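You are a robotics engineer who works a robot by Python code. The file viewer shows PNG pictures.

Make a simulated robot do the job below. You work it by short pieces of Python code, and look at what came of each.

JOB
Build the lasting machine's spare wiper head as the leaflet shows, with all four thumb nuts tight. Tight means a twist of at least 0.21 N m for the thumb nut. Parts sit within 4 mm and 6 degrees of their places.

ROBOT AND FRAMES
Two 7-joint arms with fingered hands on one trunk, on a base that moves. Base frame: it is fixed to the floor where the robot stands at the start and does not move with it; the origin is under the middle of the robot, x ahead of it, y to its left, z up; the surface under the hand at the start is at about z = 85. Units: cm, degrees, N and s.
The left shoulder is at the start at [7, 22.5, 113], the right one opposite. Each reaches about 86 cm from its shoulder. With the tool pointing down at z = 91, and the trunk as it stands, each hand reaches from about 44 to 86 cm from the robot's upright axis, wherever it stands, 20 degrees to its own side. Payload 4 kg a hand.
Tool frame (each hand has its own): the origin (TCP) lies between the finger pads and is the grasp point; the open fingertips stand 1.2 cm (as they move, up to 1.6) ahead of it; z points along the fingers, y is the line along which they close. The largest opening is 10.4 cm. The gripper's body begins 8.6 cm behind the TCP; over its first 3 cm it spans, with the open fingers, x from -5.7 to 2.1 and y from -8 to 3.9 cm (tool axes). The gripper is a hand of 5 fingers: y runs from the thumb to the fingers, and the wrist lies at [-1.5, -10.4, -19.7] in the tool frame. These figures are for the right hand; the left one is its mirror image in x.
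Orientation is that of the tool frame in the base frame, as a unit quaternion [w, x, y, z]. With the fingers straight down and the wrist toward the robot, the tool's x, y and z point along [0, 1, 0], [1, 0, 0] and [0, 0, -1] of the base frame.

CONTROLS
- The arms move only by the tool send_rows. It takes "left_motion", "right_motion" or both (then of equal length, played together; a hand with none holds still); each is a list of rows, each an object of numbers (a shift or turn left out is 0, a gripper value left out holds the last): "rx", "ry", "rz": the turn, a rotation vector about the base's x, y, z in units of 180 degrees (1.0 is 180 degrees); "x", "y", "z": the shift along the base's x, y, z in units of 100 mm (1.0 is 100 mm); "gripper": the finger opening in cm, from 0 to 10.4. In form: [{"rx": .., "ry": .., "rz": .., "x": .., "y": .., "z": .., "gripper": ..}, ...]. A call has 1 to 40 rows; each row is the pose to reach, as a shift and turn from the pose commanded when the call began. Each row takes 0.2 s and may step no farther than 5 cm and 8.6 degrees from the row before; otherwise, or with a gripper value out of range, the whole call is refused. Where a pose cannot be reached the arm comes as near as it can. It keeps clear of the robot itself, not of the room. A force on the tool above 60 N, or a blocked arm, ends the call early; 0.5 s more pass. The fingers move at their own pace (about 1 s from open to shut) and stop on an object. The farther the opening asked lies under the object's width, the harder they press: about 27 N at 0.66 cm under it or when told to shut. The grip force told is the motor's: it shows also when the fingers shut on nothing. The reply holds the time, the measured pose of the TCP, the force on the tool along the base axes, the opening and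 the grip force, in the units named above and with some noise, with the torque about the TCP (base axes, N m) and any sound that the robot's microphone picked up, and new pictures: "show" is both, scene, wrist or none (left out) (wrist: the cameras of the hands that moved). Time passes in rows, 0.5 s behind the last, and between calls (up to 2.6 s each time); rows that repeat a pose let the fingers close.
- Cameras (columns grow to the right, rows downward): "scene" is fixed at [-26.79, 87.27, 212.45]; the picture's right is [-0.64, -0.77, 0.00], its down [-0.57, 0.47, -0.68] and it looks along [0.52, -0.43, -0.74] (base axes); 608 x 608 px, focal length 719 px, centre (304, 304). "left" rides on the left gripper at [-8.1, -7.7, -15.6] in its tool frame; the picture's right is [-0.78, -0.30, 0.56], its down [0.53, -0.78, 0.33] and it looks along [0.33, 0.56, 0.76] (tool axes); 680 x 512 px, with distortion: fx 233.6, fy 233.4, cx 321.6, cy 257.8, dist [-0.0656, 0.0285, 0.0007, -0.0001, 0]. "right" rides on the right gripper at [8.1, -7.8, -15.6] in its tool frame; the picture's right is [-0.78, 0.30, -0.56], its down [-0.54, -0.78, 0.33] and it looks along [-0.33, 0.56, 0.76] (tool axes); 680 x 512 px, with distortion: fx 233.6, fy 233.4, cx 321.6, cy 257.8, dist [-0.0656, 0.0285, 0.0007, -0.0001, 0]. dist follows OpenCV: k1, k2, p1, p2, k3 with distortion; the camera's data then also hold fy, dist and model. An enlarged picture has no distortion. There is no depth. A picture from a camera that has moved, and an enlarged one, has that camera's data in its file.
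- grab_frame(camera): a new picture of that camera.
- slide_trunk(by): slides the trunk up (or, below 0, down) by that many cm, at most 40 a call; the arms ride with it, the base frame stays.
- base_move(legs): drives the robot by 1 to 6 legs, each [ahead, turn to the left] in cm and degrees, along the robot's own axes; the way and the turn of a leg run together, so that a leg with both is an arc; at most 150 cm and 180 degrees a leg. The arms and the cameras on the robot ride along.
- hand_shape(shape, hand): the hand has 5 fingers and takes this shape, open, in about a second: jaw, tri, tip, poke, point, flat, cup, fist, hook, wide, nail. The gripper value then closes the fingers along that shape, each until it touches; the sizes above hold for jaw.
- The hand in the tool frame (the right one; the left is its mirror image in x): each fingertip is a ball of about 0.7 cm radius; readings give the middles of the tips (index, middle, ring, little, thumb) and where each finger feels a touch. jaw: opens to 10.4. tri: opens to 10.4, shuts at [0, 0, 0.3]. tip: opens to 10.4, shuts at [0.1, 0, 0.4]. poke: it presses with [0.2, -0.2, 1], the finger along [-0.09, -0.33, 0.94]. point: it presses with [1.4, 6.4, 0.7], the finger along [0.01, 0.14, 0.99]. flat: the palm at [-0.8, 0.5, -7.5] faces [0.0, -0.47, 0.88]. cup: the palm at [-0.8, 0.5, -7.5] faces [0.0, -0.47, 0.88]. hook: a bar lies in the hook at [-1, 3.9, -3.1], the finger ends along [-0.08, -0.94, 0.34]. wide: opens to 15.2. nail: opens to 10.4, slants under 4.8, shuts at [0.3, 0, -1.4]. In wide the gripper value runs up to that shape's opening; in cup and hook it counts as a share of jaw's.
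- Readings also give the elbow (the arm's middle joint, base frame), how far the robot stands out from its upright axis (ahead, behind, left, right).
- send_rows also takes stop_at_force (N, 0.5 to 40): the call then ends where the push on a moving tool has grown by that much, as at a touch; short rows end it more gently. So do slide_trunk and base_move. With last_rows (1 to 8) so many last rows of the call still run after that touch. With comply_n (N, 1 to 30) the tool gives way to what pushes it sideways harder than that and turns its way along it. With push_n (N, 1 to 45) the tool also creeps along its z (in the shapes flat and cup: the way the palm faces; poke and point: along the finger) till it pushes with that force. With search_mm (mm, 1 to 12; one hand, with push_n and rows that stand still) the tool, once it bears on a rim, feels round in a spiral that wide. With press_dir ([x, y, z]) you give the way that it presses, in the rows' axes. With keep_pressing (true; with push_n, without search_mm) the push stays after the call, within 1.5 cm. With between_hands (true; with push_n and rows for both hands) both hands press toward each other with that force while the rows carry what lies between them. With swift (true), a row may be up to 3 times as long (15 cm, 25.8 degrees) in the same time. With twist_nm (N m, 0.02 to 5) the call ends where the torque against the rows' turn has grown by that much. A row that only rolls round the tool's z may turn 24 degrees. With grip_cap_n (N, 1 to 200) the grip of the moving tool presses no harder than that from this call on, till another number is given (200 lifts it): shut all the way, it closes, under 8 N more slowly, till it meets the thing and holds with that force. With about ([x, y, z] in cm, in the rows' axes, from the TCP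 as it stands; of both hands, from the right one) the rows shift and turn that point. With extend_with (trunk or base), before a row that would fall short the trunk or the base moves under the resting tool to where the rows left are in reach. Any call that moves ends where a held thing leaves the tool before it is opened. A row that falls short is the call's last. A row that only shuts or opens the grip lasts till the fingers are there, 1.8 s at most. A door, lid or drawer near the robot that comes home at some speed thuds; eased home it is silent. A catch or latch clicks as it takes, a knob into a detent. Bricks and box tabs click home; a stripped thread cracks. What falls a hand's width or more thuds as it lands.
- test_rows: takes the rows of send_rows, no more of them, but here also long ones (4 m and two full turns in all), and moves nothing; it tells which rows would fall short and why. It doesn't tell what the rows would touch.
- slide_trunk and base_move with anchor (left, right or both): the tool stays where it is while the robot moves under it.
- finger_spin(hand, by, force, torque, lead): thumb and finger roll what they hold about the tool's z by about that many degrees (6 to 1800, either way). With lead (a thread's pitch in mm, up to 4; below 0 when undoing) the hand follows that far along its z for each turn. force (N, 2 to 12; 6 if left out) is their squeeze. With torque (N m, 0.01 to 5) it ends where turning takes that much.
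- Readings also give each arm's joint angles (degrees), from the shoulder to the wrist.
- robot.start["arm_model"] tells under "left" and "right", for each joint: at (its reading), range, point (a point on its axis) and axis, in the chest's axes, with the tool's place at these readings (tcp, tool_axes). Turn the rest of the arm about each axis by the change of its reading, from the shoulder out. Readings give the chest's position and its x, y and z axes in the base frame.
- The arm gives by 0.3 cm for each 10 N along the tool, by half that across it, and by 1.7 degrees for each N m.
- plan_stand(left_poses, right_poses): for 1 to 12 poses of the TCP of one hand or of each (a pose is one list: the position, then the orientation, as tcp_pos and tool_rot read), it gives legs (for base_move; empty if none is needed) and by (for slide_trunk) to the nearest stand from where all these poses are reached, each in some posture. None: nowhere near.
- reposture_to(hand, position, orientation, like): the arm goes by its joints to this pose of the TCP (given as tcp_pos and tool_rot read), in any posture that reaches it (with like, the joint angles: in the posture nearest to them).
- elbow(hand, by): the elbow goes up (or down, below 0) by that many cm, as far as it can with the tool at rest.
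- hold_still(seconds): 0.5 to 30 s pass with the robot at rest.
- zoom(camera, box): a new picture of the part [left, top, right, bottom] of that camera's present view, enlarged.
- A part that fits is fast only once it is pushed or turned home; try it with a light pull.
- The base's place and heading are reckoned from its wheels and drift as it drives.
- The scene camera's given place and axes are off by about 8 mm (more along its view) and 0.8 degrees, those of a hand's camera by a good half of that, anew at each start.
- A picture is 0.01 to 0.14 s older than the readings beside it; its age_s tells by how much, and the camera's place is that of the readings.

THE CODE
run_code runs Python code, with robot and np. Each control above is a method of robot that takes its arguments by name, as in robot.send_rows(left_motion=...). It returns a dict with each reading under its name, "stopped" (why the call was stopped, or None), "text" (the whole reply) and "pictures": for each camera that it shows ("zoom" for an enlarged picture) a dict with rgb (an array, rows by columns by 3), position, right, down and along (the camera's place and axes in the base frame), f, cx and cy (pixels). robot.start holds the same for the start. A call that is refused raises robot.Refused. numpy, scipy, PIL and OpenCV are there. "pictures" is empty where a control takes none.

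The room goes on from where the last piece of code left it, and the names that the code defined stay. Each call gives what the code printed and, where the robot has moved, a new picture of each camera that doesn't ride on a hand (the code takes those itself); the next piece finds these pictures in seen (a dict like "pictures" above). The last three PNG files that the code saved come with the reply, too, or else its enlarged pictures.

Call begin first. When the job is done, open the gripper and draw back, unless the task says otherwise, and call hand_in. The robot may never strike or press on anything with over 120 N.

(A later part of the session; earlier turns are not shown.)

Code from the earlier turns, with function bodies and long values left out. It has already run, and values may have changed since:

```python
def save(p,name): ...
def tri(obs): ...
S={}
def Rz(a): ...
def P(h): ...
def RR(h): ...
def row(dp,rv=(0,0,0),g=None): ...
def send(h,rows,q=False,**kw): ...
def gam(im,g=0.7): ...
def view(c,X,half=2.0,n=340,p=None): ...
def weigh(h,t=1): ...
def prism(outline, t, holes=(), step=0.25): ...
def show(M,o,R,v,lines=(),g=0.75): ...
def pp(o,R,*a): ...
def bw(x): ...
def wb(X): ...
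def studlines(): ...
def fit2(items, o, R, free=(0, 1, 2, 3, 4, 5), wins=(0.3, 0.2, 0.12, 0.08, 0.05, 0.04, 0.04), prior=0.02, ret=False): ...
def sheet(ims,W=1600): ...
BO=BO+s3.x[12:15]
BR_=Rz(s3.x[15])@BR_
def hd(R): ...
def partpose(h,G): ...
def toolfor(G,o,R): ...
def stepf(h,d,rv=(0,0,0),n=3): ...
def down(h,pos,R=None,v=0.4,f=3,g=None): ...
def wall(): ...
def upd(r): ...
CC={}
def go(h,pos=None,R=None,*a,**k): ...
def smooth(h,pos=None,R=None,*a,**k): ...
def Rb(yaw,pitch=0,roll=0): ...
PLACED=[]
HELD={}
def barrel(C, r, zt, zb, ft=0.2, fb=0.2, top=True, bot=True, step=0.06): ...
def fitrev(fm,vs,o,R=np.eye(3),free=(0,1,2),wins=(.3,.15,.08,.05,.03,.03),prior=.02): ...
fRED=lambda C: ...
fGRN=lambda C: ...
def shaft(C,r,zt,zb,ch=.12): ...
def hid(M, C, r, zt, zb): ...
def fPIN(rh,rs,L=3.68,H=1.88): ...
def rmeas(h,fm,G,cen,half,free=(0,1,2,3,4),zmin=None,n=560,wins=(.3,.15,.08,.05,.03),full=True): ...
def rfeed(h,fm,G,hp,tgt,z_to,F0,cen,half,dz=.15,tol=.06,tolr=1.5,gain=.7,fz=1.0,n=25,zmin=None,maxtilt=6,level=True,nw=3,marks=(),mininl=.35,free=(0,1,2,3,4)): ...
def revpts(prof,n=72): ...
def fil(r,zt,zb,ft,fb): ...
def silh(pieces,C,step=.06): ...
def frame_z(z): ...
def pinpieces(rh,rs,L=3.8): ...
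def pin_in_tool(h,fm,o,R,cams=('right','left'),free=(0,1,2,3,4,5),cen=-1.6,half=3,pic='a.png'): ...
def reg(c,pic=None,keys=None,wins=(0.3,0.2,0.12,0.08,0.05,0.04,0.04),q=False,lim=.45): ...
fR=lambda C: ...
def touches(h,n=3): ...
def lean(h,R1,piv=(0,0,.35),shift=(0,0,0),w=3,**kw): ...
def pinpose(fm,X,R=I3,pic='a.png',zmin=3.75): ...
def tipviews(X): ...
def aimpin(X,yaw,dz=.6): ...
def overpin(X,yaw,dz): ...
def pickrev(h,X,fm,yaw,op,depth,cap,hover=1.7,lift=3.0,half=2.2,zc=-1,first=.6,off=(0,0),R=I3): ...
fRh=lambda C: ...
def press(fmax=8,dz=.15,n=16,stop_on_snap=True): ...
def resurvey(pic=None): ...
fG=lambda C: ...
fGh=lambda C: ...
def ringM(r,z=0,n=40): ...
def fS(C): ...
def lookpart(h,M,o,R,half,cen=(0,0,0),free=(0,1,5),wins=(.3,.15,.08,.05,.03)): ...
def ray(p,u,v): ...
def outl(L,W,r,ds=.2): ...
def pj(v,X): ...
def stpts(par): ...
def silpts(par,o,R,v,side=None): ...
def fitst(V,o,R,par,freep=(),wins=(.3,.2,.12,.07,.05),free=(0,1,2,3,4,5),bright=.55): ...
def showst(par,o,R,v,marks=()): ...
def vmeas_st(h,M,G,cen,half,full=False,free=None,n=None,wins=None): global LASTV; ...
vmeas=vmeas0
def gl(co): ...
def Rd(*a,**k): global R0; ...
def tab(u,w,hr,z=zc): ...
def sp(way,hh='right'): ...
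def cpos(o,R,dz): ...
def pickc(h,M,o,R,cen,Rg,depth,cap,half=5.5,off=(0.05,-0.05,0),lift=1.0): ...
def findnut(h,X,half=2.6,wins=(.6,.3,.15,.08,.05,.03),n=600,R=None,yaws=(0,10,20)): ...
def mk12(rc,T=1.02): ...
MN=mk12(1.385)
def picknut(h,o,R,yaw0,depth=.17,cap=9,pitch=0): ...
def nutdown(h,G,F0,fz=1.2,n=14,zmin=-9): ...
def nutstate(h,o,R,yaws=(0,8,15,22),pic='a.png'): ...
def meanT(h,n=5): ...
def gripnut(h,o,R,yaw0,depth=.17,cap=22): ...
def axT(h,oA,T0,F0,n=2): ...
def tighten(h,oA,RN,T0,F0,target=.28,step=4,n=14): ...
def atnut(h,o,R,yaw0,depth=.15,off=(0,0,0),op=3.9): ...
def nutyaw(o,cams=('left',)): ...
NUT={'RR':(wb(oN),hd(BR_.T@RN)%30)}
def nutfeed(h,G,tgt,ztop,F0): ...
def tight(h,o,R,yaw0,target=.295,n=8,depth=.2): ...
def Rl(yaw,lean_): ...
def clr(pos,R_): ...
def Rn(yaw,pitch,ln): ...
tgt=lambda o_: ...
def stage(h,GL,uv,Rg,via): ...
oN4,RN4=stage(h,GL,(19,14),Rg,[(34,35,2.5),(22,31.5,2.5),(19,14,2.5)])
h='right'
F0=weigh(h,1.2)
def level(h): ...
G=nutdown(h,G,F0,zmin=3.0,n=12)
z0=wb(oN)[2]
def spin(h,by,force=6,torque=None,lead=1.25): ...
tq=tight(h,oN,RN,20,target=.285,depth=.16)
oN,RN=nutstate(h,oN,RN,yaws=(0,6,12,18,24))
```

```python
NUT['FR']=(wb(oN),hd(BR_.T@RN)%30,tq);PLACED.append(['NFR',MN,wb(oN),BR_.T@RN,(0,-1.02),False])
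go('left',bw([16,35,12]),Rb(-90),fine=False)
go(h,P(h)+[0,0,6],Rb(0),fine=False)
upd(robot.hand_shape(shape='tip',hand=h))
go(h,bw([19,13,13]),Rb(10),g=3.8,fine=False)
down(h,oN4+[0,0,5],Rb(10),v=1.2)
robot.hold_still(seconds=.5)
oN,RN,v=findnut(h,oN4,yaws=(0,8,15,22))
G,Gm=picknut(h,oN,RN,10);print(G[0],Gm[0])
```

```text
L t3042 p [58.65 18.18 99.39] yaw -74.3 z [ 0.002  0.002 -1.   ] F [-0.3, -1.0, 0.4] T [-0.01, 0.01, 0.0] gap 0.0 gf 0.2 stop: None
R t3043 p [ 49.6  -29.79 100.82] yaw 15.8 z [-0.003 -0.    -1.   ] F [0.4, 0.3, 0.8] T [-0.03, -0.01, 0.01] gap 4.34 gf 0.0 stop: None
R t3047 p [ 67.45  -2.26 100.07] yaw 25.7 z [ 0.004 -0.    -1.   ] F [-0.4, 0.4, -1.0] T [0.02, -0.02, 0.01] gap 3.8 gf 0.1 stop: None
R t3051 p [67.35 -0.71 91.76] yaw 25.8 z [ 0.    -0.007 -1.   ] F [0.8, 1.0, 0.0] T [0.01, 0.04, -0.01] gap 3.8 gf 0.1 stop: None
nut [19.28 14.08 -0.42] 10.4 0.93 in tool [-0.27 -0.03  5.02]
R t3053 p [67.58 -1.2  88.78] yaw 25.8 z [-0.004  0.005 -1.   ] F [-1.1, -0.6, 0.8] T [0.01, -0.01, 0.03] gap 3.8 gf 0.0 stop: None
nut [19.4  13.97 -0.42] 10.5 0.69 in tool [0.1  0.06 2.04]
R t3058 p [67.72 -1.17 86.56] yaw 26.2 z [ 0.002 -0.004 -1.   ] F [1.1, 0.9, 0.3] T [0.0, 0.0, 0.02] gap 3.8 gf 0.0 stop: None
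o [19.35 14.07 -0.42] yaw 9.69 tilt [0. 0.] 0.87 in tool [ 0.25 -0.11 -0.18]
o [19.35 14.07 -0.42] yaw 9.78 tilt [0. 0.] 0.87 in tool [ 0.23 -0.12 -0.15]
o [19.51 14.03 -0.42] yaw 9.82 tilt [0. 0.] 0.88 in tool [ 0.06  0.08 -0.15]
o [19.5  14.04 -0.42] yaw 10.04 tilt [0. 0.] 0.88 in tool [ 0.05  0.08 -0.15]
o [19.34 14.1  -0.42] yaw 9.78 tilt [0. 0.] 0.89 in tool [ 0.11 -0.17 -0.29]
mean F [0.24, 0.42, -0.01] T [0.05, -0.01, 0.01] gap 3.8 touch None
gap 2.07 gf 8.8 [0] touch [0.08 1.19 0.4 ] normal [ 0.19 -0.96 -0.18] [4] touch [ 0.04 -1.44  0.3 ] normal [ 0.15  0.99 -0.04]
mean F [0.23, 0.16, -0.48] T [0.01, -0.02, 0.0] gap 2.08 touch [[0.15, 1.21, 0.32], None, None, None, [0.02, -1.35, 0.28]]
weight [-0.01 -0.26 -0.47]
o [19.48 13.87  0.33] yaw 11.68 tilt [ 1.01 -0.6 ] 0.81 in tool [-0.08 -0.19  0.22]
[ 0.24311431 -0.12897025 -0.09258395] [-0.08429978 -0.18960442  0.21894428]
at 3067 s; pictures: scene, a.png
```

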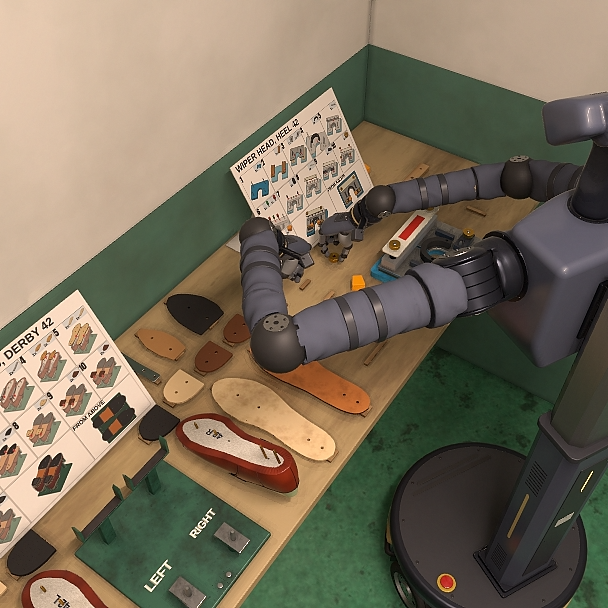

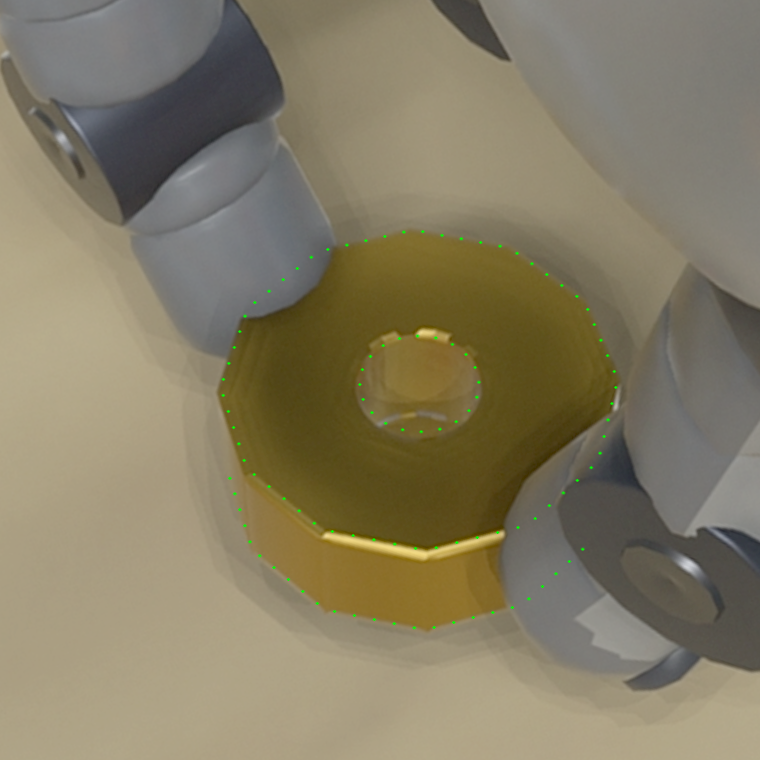

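```python
HELD['right']=(MN,(0,-1.02))
smooth(h,P(h)+[0,0,11.8],RR(h))
smooth(h,bw([-5.75,8.75,12]),Rb(30));print(wall())
pos,Rt=toolfor(G,bw([-5.75,8.75,7.6]),Rb(30)@G[1])
smooth(h,pos,Rb(30));touches(h,2);print(wall(),np.round(S['right_joint angles']))
go('left',bw([5.5,23,7]),Rb(-88),fine=False)
robot.hold_still(seconds=.5)
CC.clear()
G2,inl,vs=vmeas(h,MN,G,(0,0,-1.5),3.6,full=True);o,R=partpose(h,G2);pp(wb(o),BR_.T@R,inl);print(G[0],G2[0])
save(np.hstack([show(MN,o,R,v,studlines(),.6) for v in vs]),'a.png')
```

```text
R t3070 p [67.77 -1.11 99.52] yaw 26.2 z [ 0.002 -0.004 -1.   ] F [0.8, 0.2, -0.7] T [-0.01, -0.02, -0.01] gap 2.22 gf 8.9 stop: None
R t3076 p [ 44.79 -13.07  98.97] yaw 45.6 z [-0.004  0.002 -1.   ] F [-1.2, 0.9, -0.2] T [-0.03, 0.0, -0.02] gap 2.22 gf 8.9 stop: None
(np.float64(18.4), np.float64(46.6))
R t3077 p [ 45.01 -13.    94.77] yaw 45.6 z [-0.004  0.002 -1.   ] F [0.4, 0.1, -0.5] T [-0.01, -0.02, 0.04] gap 2.23 gf 9.1 stop: None
gap 2.23 gf 8.7 [0] touch [0.08 1.2  0.42] normal [-0.11 -0.99 -0.01] [4] touch [ 0.   -1.4   0.29] normal [-0.05  0.98  0.19]
(np.float64(18.7), np.float64(46.6)) [ 69.  32. -92. 127.  44. -62.  44.]
L t3080 p [51.75  3.73 94.13] yaw -72.5 z [-0.006  0.001 -1.   ] F [-0.2, 0.0, 0.3] T [-0.01, 0.0, -0.03] gap 0.0 gf 0.0 stop: None
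o [-5.66  8.89  7.65] yaw 31.52 tilt [2.43 0.55] 0.7952380952380952
[ 0.24311431 -0.12897025 -0.09258395] [ 0.29944965  0.06465533 -0.02507888]
at 3080 s; pictures: scene, a.png
```

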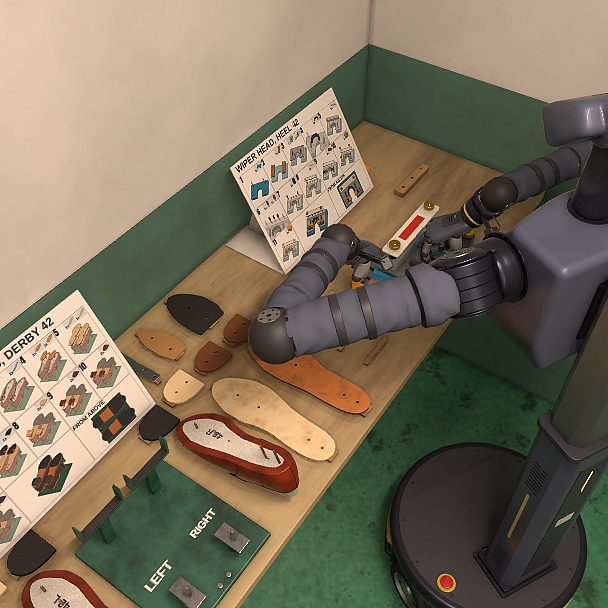

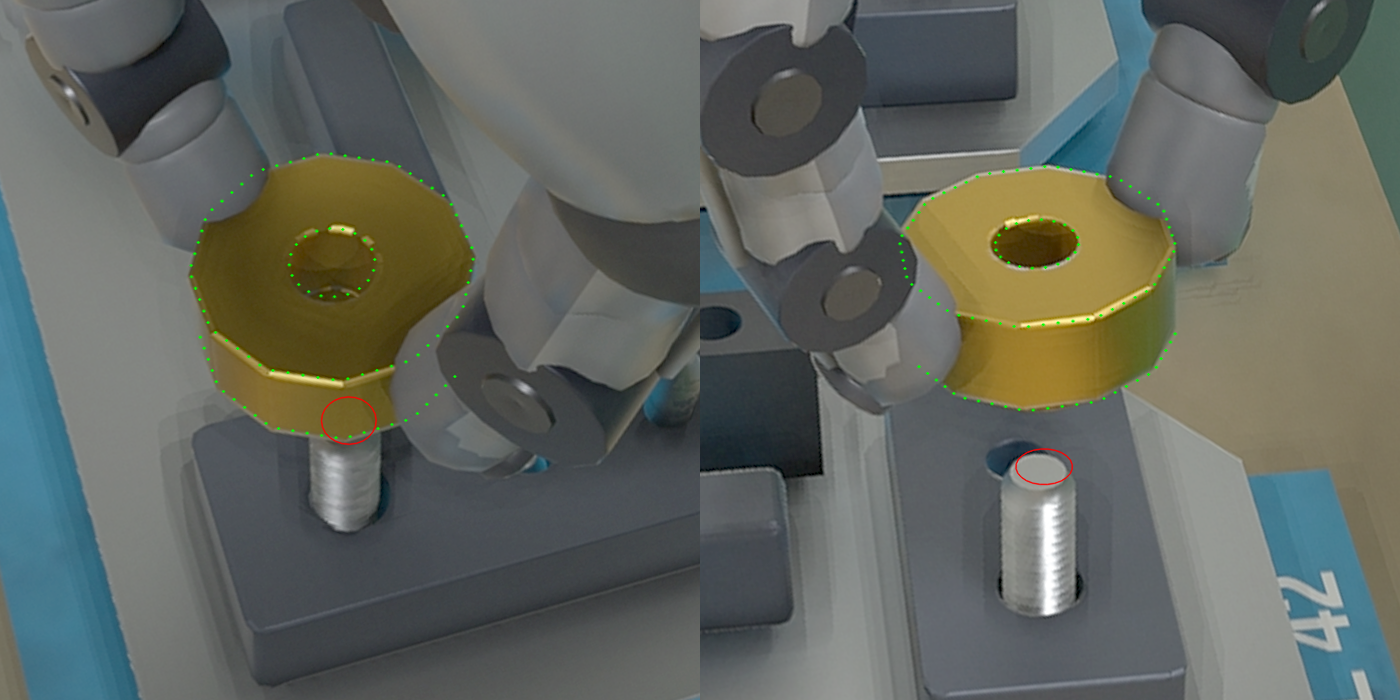

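```python
G=G2;F0=weigh(h,1.2)
res,G=nutfeed(h,G,[-5.72,8.79],4.68,F0)
if res=='done':
    print(np.degrees((BR_.T@RR(h))[:2,2]).round(1));G=nutdown(h,G,F0,zmin=3.0,n=18)
```

```text
mean F [0.07, -0.37, -0.58] T [-0.03, 0.01, 0.0] gap 2.23 touch [[0.12, 1.23, 0.47], None, None, None, [0.02, -1.42, 0.33]]
(-0.01 0.09 z6.11 y31.4 t2.4,0.6 i0.79|0.0 0.0 0.0) (0.07 -0.02 z6.15 y32.5 t1.0,0.8 i0.78|-0.0 0.1 -0.4) (0.15 0.05 z5.73 y32.7 t0.4,1.2 i0.77|-0.2 0.6 0.5) (0.06 -0.02 z5.69 y32.4 t0.4,1.4 i0.78|-0.0 0.3 0.2) (0.01 -0.02 z5.73 y32.8 t-0.1,0.4 i0.76|-0.2 0.5 0.0) (0.02 -0.03 z5.36 y32.3 t0.4,0.3 i0.77|-0.2 0.6 -0.2) (0.09 -0.03 z5.05 y33.2 t-1.3,0.8 i0.80|0.1 0.2 0.6) (-0.10 0.02 z5.01 y32.8 t0.6,0.3 i0.77|-0.5 0.9 -0.1) 
 done
(-0.10 0.02 z5.01 y33.1 t0.5,0.4 i0.75|0.0 0.0 0.0) (0.03 -0.01 z5.05 y33.7 t0.0,0.3 i0.77|-0.2 0.3 -0.2) (0.02 -0.01 z4.94 y33.9 t0.9,-1.2 i0.73|-0.1 0.2 0.1) (0.04 0.00 z4.82 y34.6 t-0.4,-0.3 i0.80|0.2 0.1 0.5) (0.06 0.01 z4.58 y34.6 t-0.4,-0.3 i0.75|0.1 0.5 0.0) (0.00 0.05 z4.47 y32.9 t0.6,0.5 i0.78|0.0 -0.0 0.1) (0.01 0.03 z4.25 y34.0 t-0.7,0.5 i0.79|-0.3 -0.1 0.2) (0.01 0.02 z4.24 y30.6 t-0.6,2.3 i0.75|-0.0 0.0 0.1) (0.01 -0.01 z4.21 y31.3 t0.2,-1.0 i0.72|-0.1 0.4 0.4) 
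 done
[1.1 2.3]
(-5.73 8.72 z4.09 t-0.2,-0.8 i0.78|0.5 0.8 0.2) (-5.74 8.77 z4.01 t-0.0,-0.7 i0.79|0.1 0.0 0.3) (-5.70 8.76 z3.88 t-0.2,-0.5 i0.74|0.3 0.4 0.1) (-5.69 8.76 z3.74 t-0.2,-0.5 i0.76|-0.2 0.1 0.0) (-5.69 8.77 z3.75 t-0.1,-0.5 i0.74|-0.1 0.4 0.4) (-5.70 8.78 z3.60 t-0.8,1.0 i0.75|0.0 0.0 0.3) (-5.69 8.75 z3.44 t-0.5,1.5 i0.72|0.3 0.0 -0.6) (-5.69 8.76 z3.44 t-0.2,1.4 i0.75|1.5 0.3 0.7) (-5.70 8.77 z3.44 t0.0,1.3 i0.73|0.5 -0.0 1.7)
at 3101 s; pictures: scene, a.png
```

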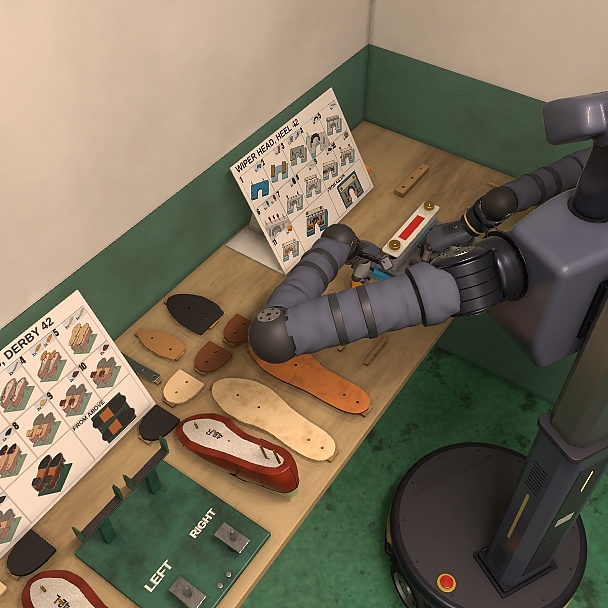

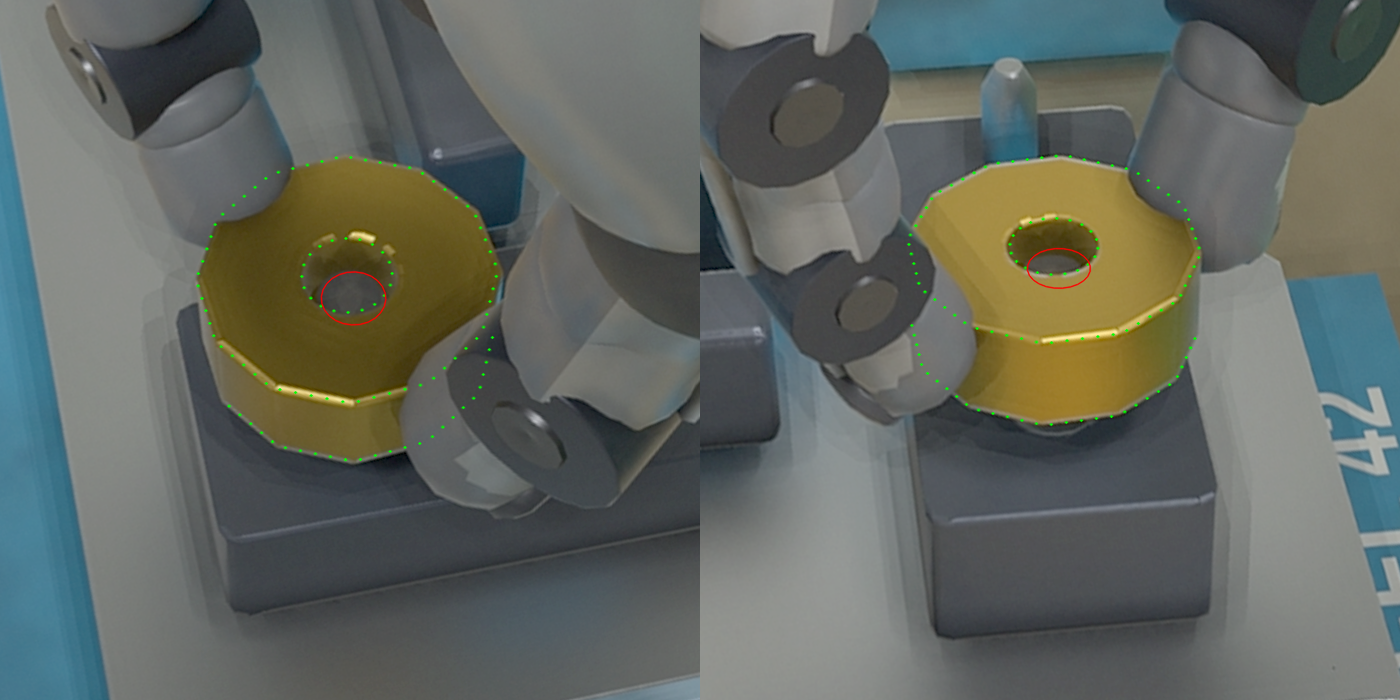

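```python
oN,RN=nutstate(h,*partpose(h,G),pic=None);z0=wb(oN)[2]
assert z0<5.15
r=spin(h,360)
oN,RN=nutstate(h,oN,RN)
assert wb(oN)[2]<z0-.06
send(h,[row([0,0,0],g=3.6)]*2,q=True)
stepf(h,np.r_[(oN-P(h))[:2]*.7,np.clip((oN-P(h))[2]-.1,-.15,.15)],level(h))
r=spin(h,720)
oN,RN=nutstate(h,oN-[0,0,.22],RN)
if not r['stopped']:
    r=spin(h,360)
    oN,RN=nutstate(h,oN-[0,0,.03],RN)
```

```text
nut top [-5.69  8.79  4.98] yaw 19.6 tilt [0.7 1.4] 0.79 in tool [0.17 0.01 0.11]
fingers rolled: 364.0 | strokes: 10 | t 3121.0 TCP [-5.61  8.63  4.72] F [0.5, -0.3, 0.1]
nut top [-5.69  8.79  4.83] yaw 20.9 tilt [0.  1.5] 0.83 in tool [ 0.18  0.02 -0.11]
fingers rolled: 718.0 | strokes: 19 | t 3163.4 TCP [-5.62  8.74  4.48] F [0.4, -0.2, 0.5]
nut top [-5.69  8.79  4.54] yaw 26.7 tilt [0.2 1.4] 0.86 in tool [ 0.08 -0.03 -0.06]
fingers rolled: 359.0 | strokes: 10 | t 3214.0 TCP [-5.    8.08  4.33] F [0.1, 0.3, -0.1]
nut top [-5.66  8.74  4.42] yaw 15.8 tilt [0.8 1.1] 0.86 in tool [ 0.92 -0.17 -0.08]
at 3214 s; pictures: scene, a.png
```

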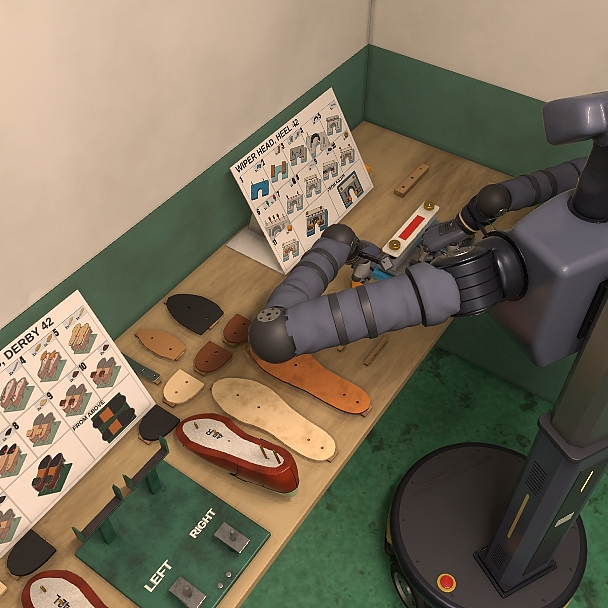

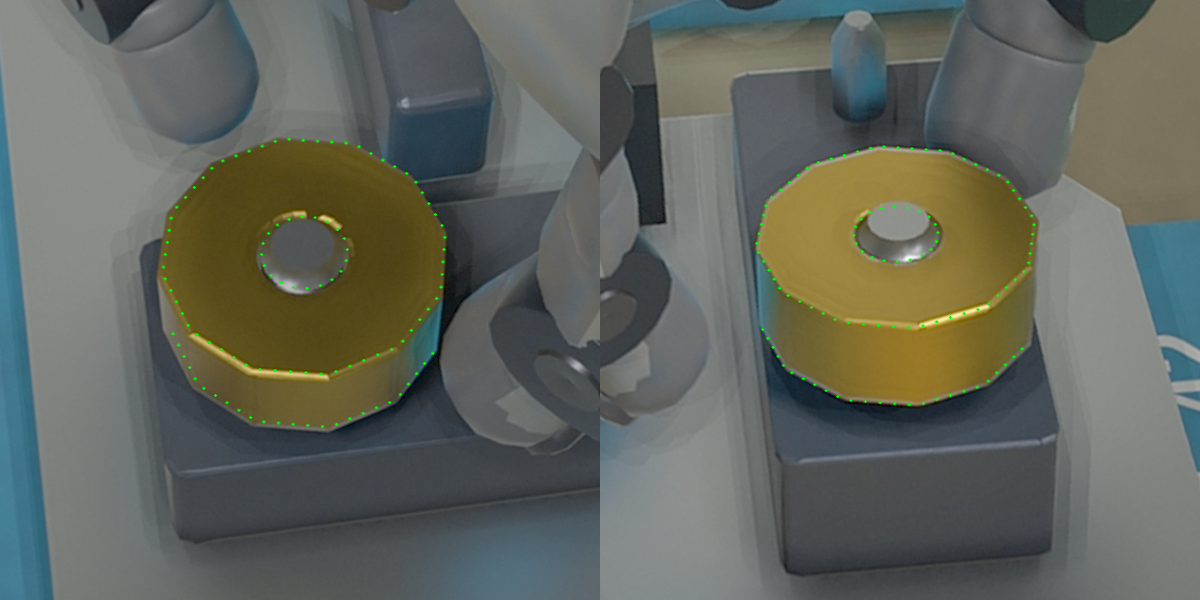

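```python
HELD.clear();print(hd(RR(h))-hd(Rb(0)),S['right_finger_gap'],S.get('heard'))
tq=tight(h,oN,RN,40,target=.285,depth=.16)
oN,RN=nutstate(h,oN,RN,yaws=(0,6,12,18,24))
```

```text
34.24004836325756 3.26 None
R t3223 p [ 44.82 -12.9   91.63] yaw 61.4 z [ 0.     0.002 -1.   ] F [0.3, 0.3, 0.2] T [0.04, 0.02, 0.01] gap 3.85 gf 0.1 stop: None
[-0.26 -0.17 -0.2 ] 0.93 [ 0.26 -0.12  0.22] 0.8 [-0.27  0.02 -0.08] 0.82 [ 0.11 -0.01 -0.11] 0.95 [0.05 0.02 0.09] 0.91 
zero [0.001 0.005 0.006] [-0.1   0.03  0.08]
hand 0.0 T 0.034 F [ 0.9 -0.4 -0.2] thumb [ 0.04 -1.75  0.2 ] nut in tool [-0.04  0.07 -0.26] 
hand -8.6 T 0.157 F [-0.8 -1.2  0.2] thumb [-0.08 -1.6   0.21] nut in tool [ 0.01  0.11 -0.28] 
hand -17.0 T 0.286 F [ 0.2 -0.7  0. ] thumb [-0.17 -1.59  0.11] nut in tool [ 0.03  0.1  -0.27] 
nut top [-5.74  8.81  4.46] yaw 11.6 tilt [0.1 1.1] 0.89 in tool [0.18 0.05 2.81]
at 3246 s; pictures: scene, a.png
```

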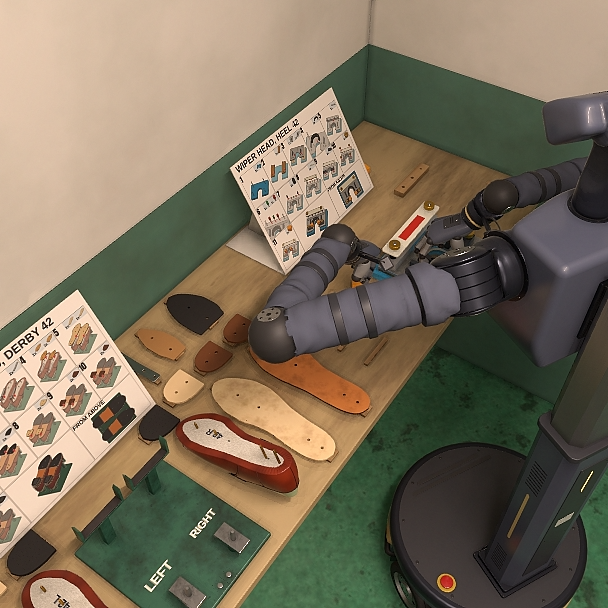

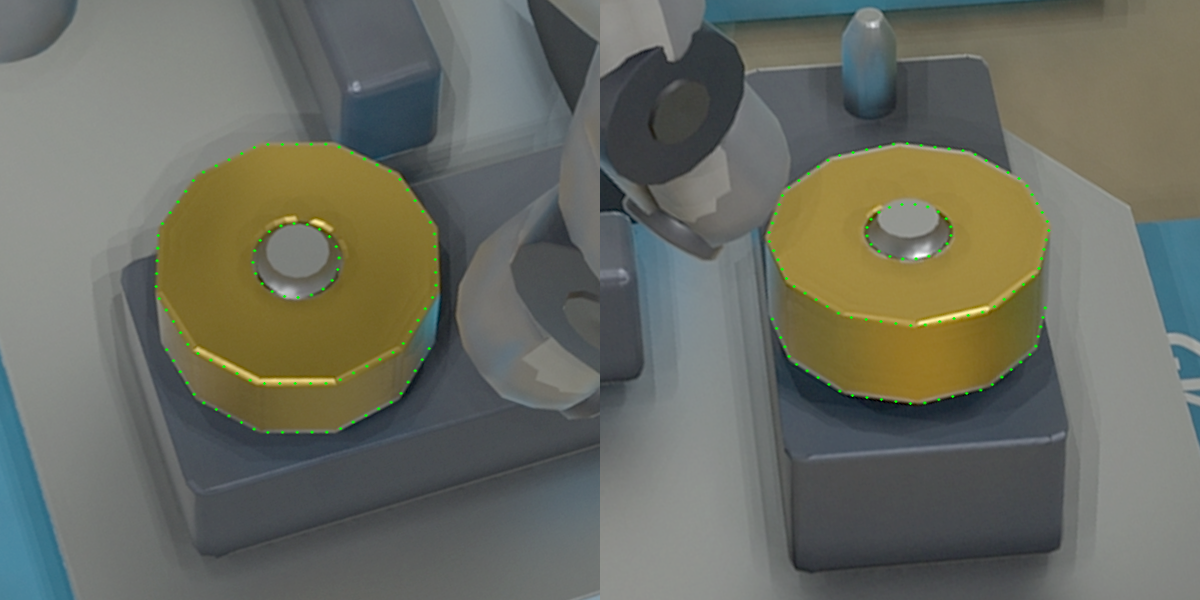

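```python
NUT['FL']=(wb(oN),hd(BR_.T@RN)%30,tq);PLACED.append(['NFL',MN,wb(oN),BR_.T@RN,(0,-1.02),False])
go(h,P(h)+[0,0,5.5],RR(h),fine=False)
go('left',bw([15,25,7]),Rb(-100),fine=False)
go(h,bw([5.75,8.75,11.2]),Rb(30),fine=False);robot.hold_still(seconds=.5)
oN,RN=nutstate(h,bw(NUT['RL'][0]),BR_,yaws=(0,6,12,18,24));print(NUT['RL'])
tq=tight(h,oN,RN,40,target=.28,n=6,depth=.25)
oN,RN=nutstate(h,oN,RN,yaws=(0,6,12,18,24))
```

```text
R t3247 p [ 44.67 -13.13  99.92] yaw 43.6 z [ 0.003  0.003 -1.   ] F [1.2, -0.6, -0.6] T [0.04, 0.0, 0.01] gap 4.31 gf 0.0 stop: None
L t3249 p [60.43  8.27 94.22] yaw -83.7 z [-0.002 -0.002 -1.   ] F [0.4, 0.3, 0.2] T [0.02, 0.04, 0.01] gap 0.0 gf 0.0 stop: None
R t3250 p [56.   -9.74 98.46] yaw 45.7 z [ 0.001 -0.003 -1.   ] F [-0.1, -0.6, -0.3] T [0.01, -0.03, 0.0] gap 4.31 gf 0.0 stop: None
nut top [5.83 8.8  7.98] yaw 9.2 tilt [1.4 0. ] 0.94 in tool [ 0.06 -0.04  3.32]
(array([5.7568663 , 8.78393106, 7.95276346]), np.float64(9.24919957216342), np.float64(0.2673080919206358))
R t3255 p [55.76 -9.86 94.95] yaw 55.1 z [ 0.001 -0.004 -1.   ] F [0.3, 0.4, 0.3] T [-0.02, -0.01, -0.01] gap 3.68 gf 0.0 stop: None
[-0.07 -0.05 -0.06] 0.93 [0.08 0.08 0.14] 0.9 [ 0.13 -0.06 -0.03] 0.97 [ 0.02  0.04 -0.07] 0.94 
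zero [ 0.001 -0.002  0.008] [-0.04 -0.06 -0.05]
hand -0.1 T -0.071 F [-2.4  0.8 -0.2] thumb [ 0.12 -1.6   0.28] nut in tool [-0.01 -0.11 -0.18] 
hand -9.1 T -0.063 F [-3.3  2.4  0.2] thumb [-0.08 -1.67  0.31] nut in tool [-0.22 -0.08 -0.27] 
hand -17.4 T 0.196 F [-3.6  2.1  0.1] thumb [ 0.   -1.51  0.28] nut in tool [-0.33 -0.05 -0.12] 
  > stopped in row 4 (right hand): the torque grew by the amount asked; the commanded pose is now the measured one
stopped in row 4 (right hand): the torque grew by the amount asked; the commanded pose is now the measured one
hand -20.2 T 0.125 F [-0.4  2.1 -0.1] thumb [ 0.18 -1.58  0.27] nut in tool [-0.4   0.02 -0.17] 
hand -29.4 T 0.128 F [0.5 2.4 0.3] thumb [-0.02 -1.58  0.35] nut in tool [-0.39  0.09 -0.17] 
hand -38.0 T -0.058 F [1.2 3.3 0.2] thumb [-0.01 -1.15  0.11] nut in tool [-1.21  0.08 -0.36] 
nut top [5.82 8.81 7.97] yaw 5.4 tilt [ 1.2 -0.3] 0.91 in tool [-0.15  0.49  2.85]
at 3286 s; pictures: scene, a.png
```

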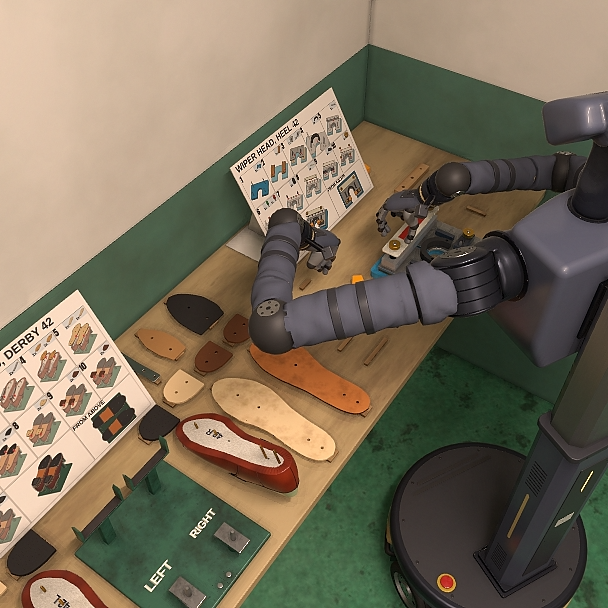

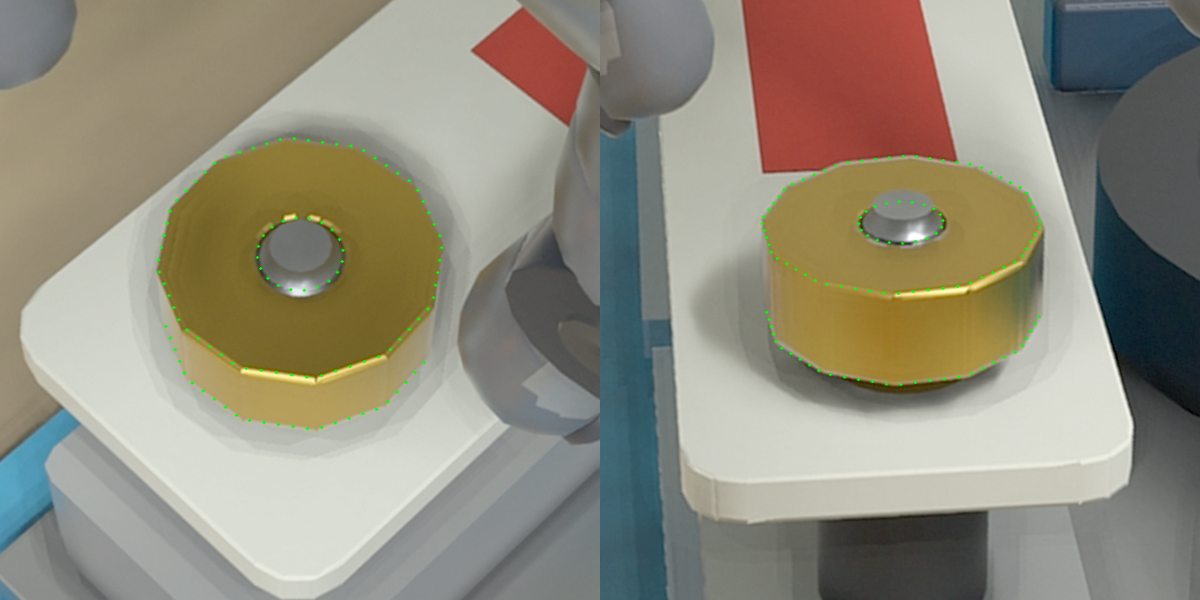

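```python
NUT['RL']=(wb(oN),hd(BR_.T@RN)%30,.31)
go(h,P(h)+[0,0,1.5],RR(h),fine=False)
go(h,bw([5.75,-8.75,12]),Rb(5),fine=False);robot.hold_still(seconds=.5)
o,R=nutstate(h,bw(NUT['RR'][0]),BR_,yaws=(0,6,12,18,24),pic=None);print(NUT['RR'])
XP=bw([10.4,17,-.8]);VP=[]
go('left',bw([16,30,6]),Rb(-100),fine=False);robot.hold_still(seconds=.5);VP.append(view('left',XP,3.2,760))
go('left',bw([16,19,6]),Rb(-75),fine=False);robot.hold_still(seconds=.5);VP.append(view('left',XP,3.2,760))
go('left',bw([19,22,5]),Rb(-140),fine=False);robot.hold_still(seconds=.5);VP.append(view('left',XP,3.2,760))
go('left',bw([16,22,5]),Rb(-30),fine=False);robot.hold_still(seconds=.5);VP.append(view('left',XP,3.2,760))
save(sheet([gam(v['rgb'],.8) for v in VP],1520),'a.png')
```

```text
R t3286 p [55.54 -9.58 99.51] yaw 16.4 z [ 0.002  0.006 -1.   ] F [-0.2, -1.0, 0.1] T [-0.01, 0.0, -0.01] gap 4.11 gf 0.0 stop: None
R t3288 p [ 60.7  -26.72  99.19] yaw 20.8 z [-0.007  0.    -1.   ] F [-0.4, -0.6, -0.3] T [0.01, 0.01, 0.0] gap 4.11 gf 0.0 stop: None
nut top [ 5.74 -8.86  7.91] yaw 29.6 tilt [ 0.9 -0.8] 0.96 in tool [-0.03 -0.03  4.12]
(array([ 5.73976924, -8.83468635,  7.89503269]), np.float64(28.17702733493266))
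L t3290 p [59.83 13.34 93.22] yaw -84.2 z [-0.002 -0.004 -1.   ] F [0.0, 0.2, 0.1] T [-0.01, -0.01, -0.03] gap 0.0 gf 0.1 stop: None
L t3292 p [63.14  3.07 93.22] yaw -59.4 z [ 0.001  0.002 -1.   ] F [0.2, 0.0, 0.0] T [0.0, -0.02, 0.01] gap 0.0 gf 0.1 stop: None
L t3294 p [64.86  6.3  92.  ] yaw -124.2 z [ 0.001 -0.004 -1.   ] F [-0.4, -0.4, 0.5] T [-0.02, 0.0, -0.01] gap 0.0 gf 0.1 stop: None
L t3299 p [62.27  5.81 92.3 ] yaw -13.8 z [-0.002 -0.001 -1.   ] F [-0.5, 0.1, -0.5] T [-0.01, -0.01, 0.01] gap 0.0 gf 0.0 stop: None
at 3299 s; pictures: scene, a.png
```

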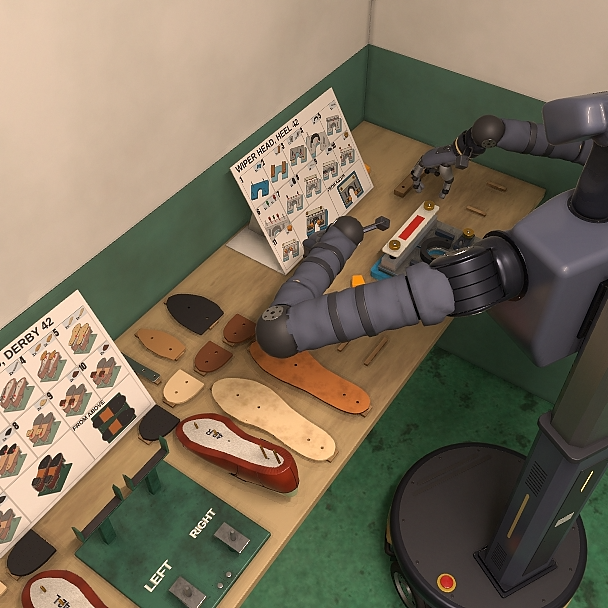

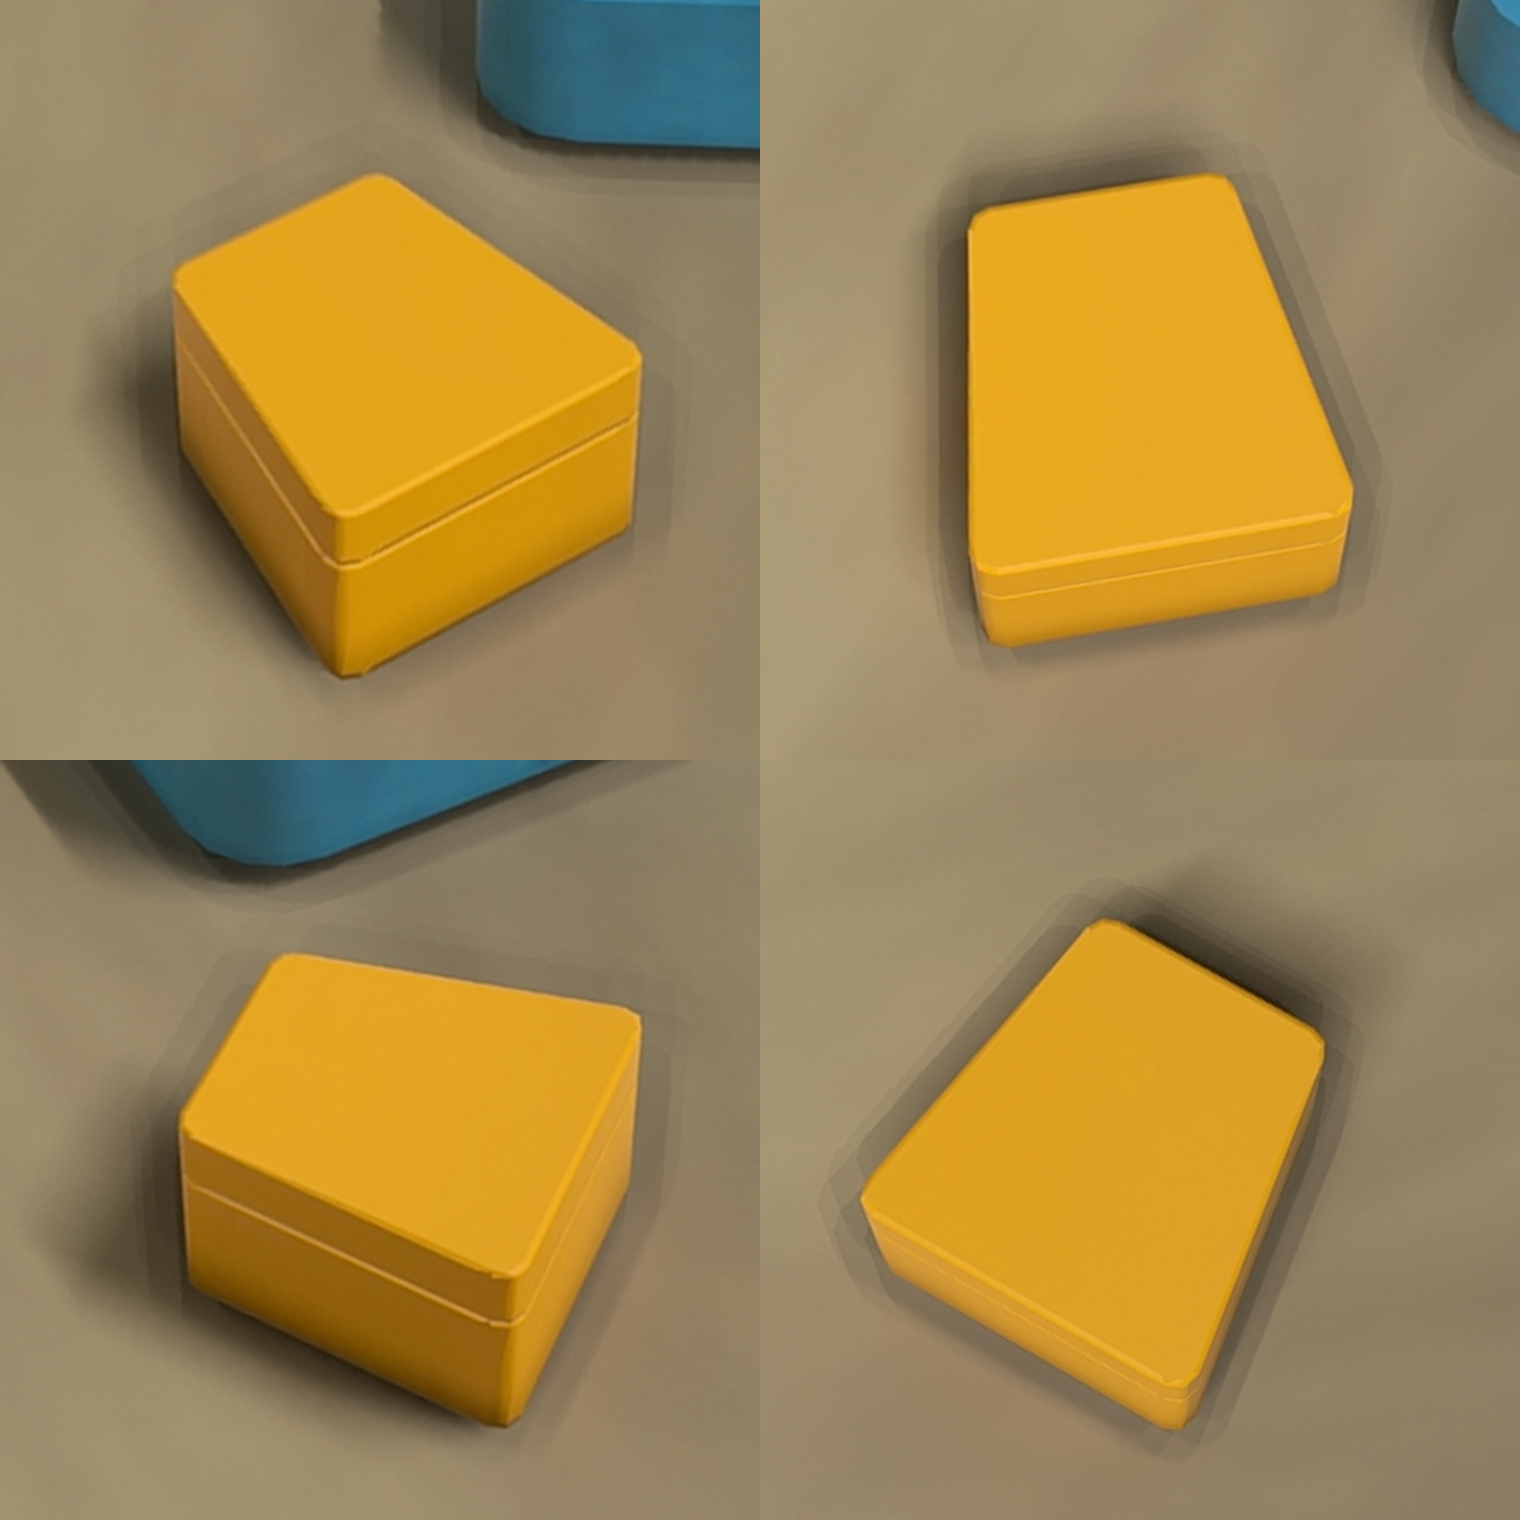

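```python
cs={'n1':[(168,277),(967-760,215),(178,1122-760),(1100-760,913-760)],'n2':[(377,168),(1230-760,171),(281,949-760),(1330-760,1040-760)],
    'w2':[(650,356),(1358-760,506),(645,1010-760),(1190-760,1392-760)],'w1':[(337,521),(968-760,574),(519,1283-760),(853-760,1200-760)]}
Q={}
for k,pp_ in cs.items():
    Q[k],e_=tri([(v,*uv) for v,uv in zip(VP,pp_)]);print(k,wb(Q[k]).round(2),np.round(e_,2))
cw_=(Q['w1']+Q['w2'])/2;cn_=(Q['n1']+Q['n2'])/2
print('L',np.linalg.norm(cw_-cn_),'W',np.linalg.norm(Q['w1']-Q['w2']),np.linalg.norm(Q['n1']-Q['n2']))
ey=cw_-cn_;ey[2]=0;ey/=np.linalg.norm(ey);RP1=np.array([np.cross(ey,[0,0,1]),ey,[0,0,1]]).T;oP1=(cw_+cn_)/2;print(wb(oP1),hd(BR_.T@RP1))
def mkpad(L,W1,W2,H,r=.2):
    C=np.array([[W2/2,-L/2],[W1/2,L/2],[-W1/2,L/2],[-W2/2,-L/2]]);out=[]
    for i in range(4):
        a=C[i-1]-C[i];b=C[(i+1)%4]-C[i];a/=np.linalg.norm(a);b/=np.linalg.norm(b);th=np.arccos(a@b);d=r/np.tan(th/2);m=(a+b)/np.linalg.norm(a+b)
        out+=[C[i]+a*d,C[i]+m*(r/np.sin(th/2)-r),C[i]+b*d]
    out=np.array(out+[out[0]]);return prism(np.c_[out,np.zeros(len(out))],H,(),step=.12)
for L_,W1,W2,H_ in ((3.2,3.2,2.2,2.0),(3.2,3.25,2.2,2.1),(3.25,3.3,2.25,2.0),(3.25,3.25,2.15,2.0),(3.3,3.3,2.2,2.1)):
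    M_=mkpad(L_,W1,W2,H_);rs=[fit2([(M_,v)],np.r_[oP1[:2],BO[2]-1.97+H_],RP1,free=(0,1,5),wins=(.2,.1,.05,.03)) for v in VP];print(L_,W1,W2,H_,[round(r_[2],2) for r_ in rs])
```

```text
n1 [12.15 16.71  0.07] [0.04 0.04 0.04 0.04]
n2 [10.46 15.32  0.06] [0.06 0.03 0.04 0.05]
w2 [ 8.15 17.46  0.05] [0.02 0.05 0.03 0.05]
w1 [10.58 19.43  0.05] [0.03 0.06 0.05 0.05]
L 3.109531936139432 W 3.136375751239274 2.188940843790745
[10.33402655 17.23129566  0.05806301] 38.637630173363966
3.2 3.2 2.2 2.0 [np.float64(0.96), np.float64(0.98), np.float64(0.98), np.float64(0.97)]
3.2 3.25 2.2 2.1 [np.float64(0.87), np.float64(0.6), np.float64(0.84), np.float64(0.86)]
3.25 3.3 2.25 2.0 [np.float64(0.72), np.float64(0.74), np.float64(0.65), np.float64(0.8)]
3.25 3.25 2.15 2.0 [np.float64(0.81), np.float64(0.78), np.float64(0.81), np.float64(0.8)]
3.3 3.3 2.2 2.1 [np.float64(0.68), np.float64(0.62), np.float64(0.57), np.float64(0.93)]
at 3299 s; pictures: none, as the robot has not moved
```

```python
MP=mkpad(3.2,3.2,2.2,2.0);ZP=BO[2]+.04
oP1,RP1,inl=fit2([(MP,VP[3])],np.r_[oP1[:2],ZP],RP1,free=(0,1,5),wins=(.2,.1,.05,.03));pp(wb(oP1),BR_.T@RP1,inl)
h='right'
go(h,bw([20,-28,10]),Rb(-10,10),fine=False);robot.hold_still(seconds=.5);print(wall())
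XP2=bw([32.7,-21.6,.04])
v=view(h,XP2,3.5,600)
best=max([fit2([(MP,v)],XP2+[dx,dy,0],BR_@Rz(a),free=(0,1,5),wins=(.7,.4,.2,.1,.05,.03)) for a in range(0,360,30) for dx,dy in((0,0),)],key=lambda t:t[2])
oP2,RP2,inl=best;pp(wb(oP2),BR_.T@RP2,inl)
save(np.hstack([gam(view(h,XP2,14,600)['rgb']),show(MP,oP2,RP2,v)]),'a.png')
```

```text
o [10.28 17.24  0.04] yaw 39.16 tilt [0. 0.] 0.9652173913043478
R t3301 p [ 79.28 -41.23  97.25] yaw 6.0 z [ 0.173  0.013 -0.985] F [-0.9, -0.4, -0.1] T [-0.04, 0.0, -0.01] gap 4.11 gf 0.0 stop: None
(np.float64(20.9), np.float64(17.6))
o [ 32.95 -21.75   0.04] yaw 161.16 tilt [0. 0.] 0.9914529914529915
at 3302 s; pictures: scene, a.png
```

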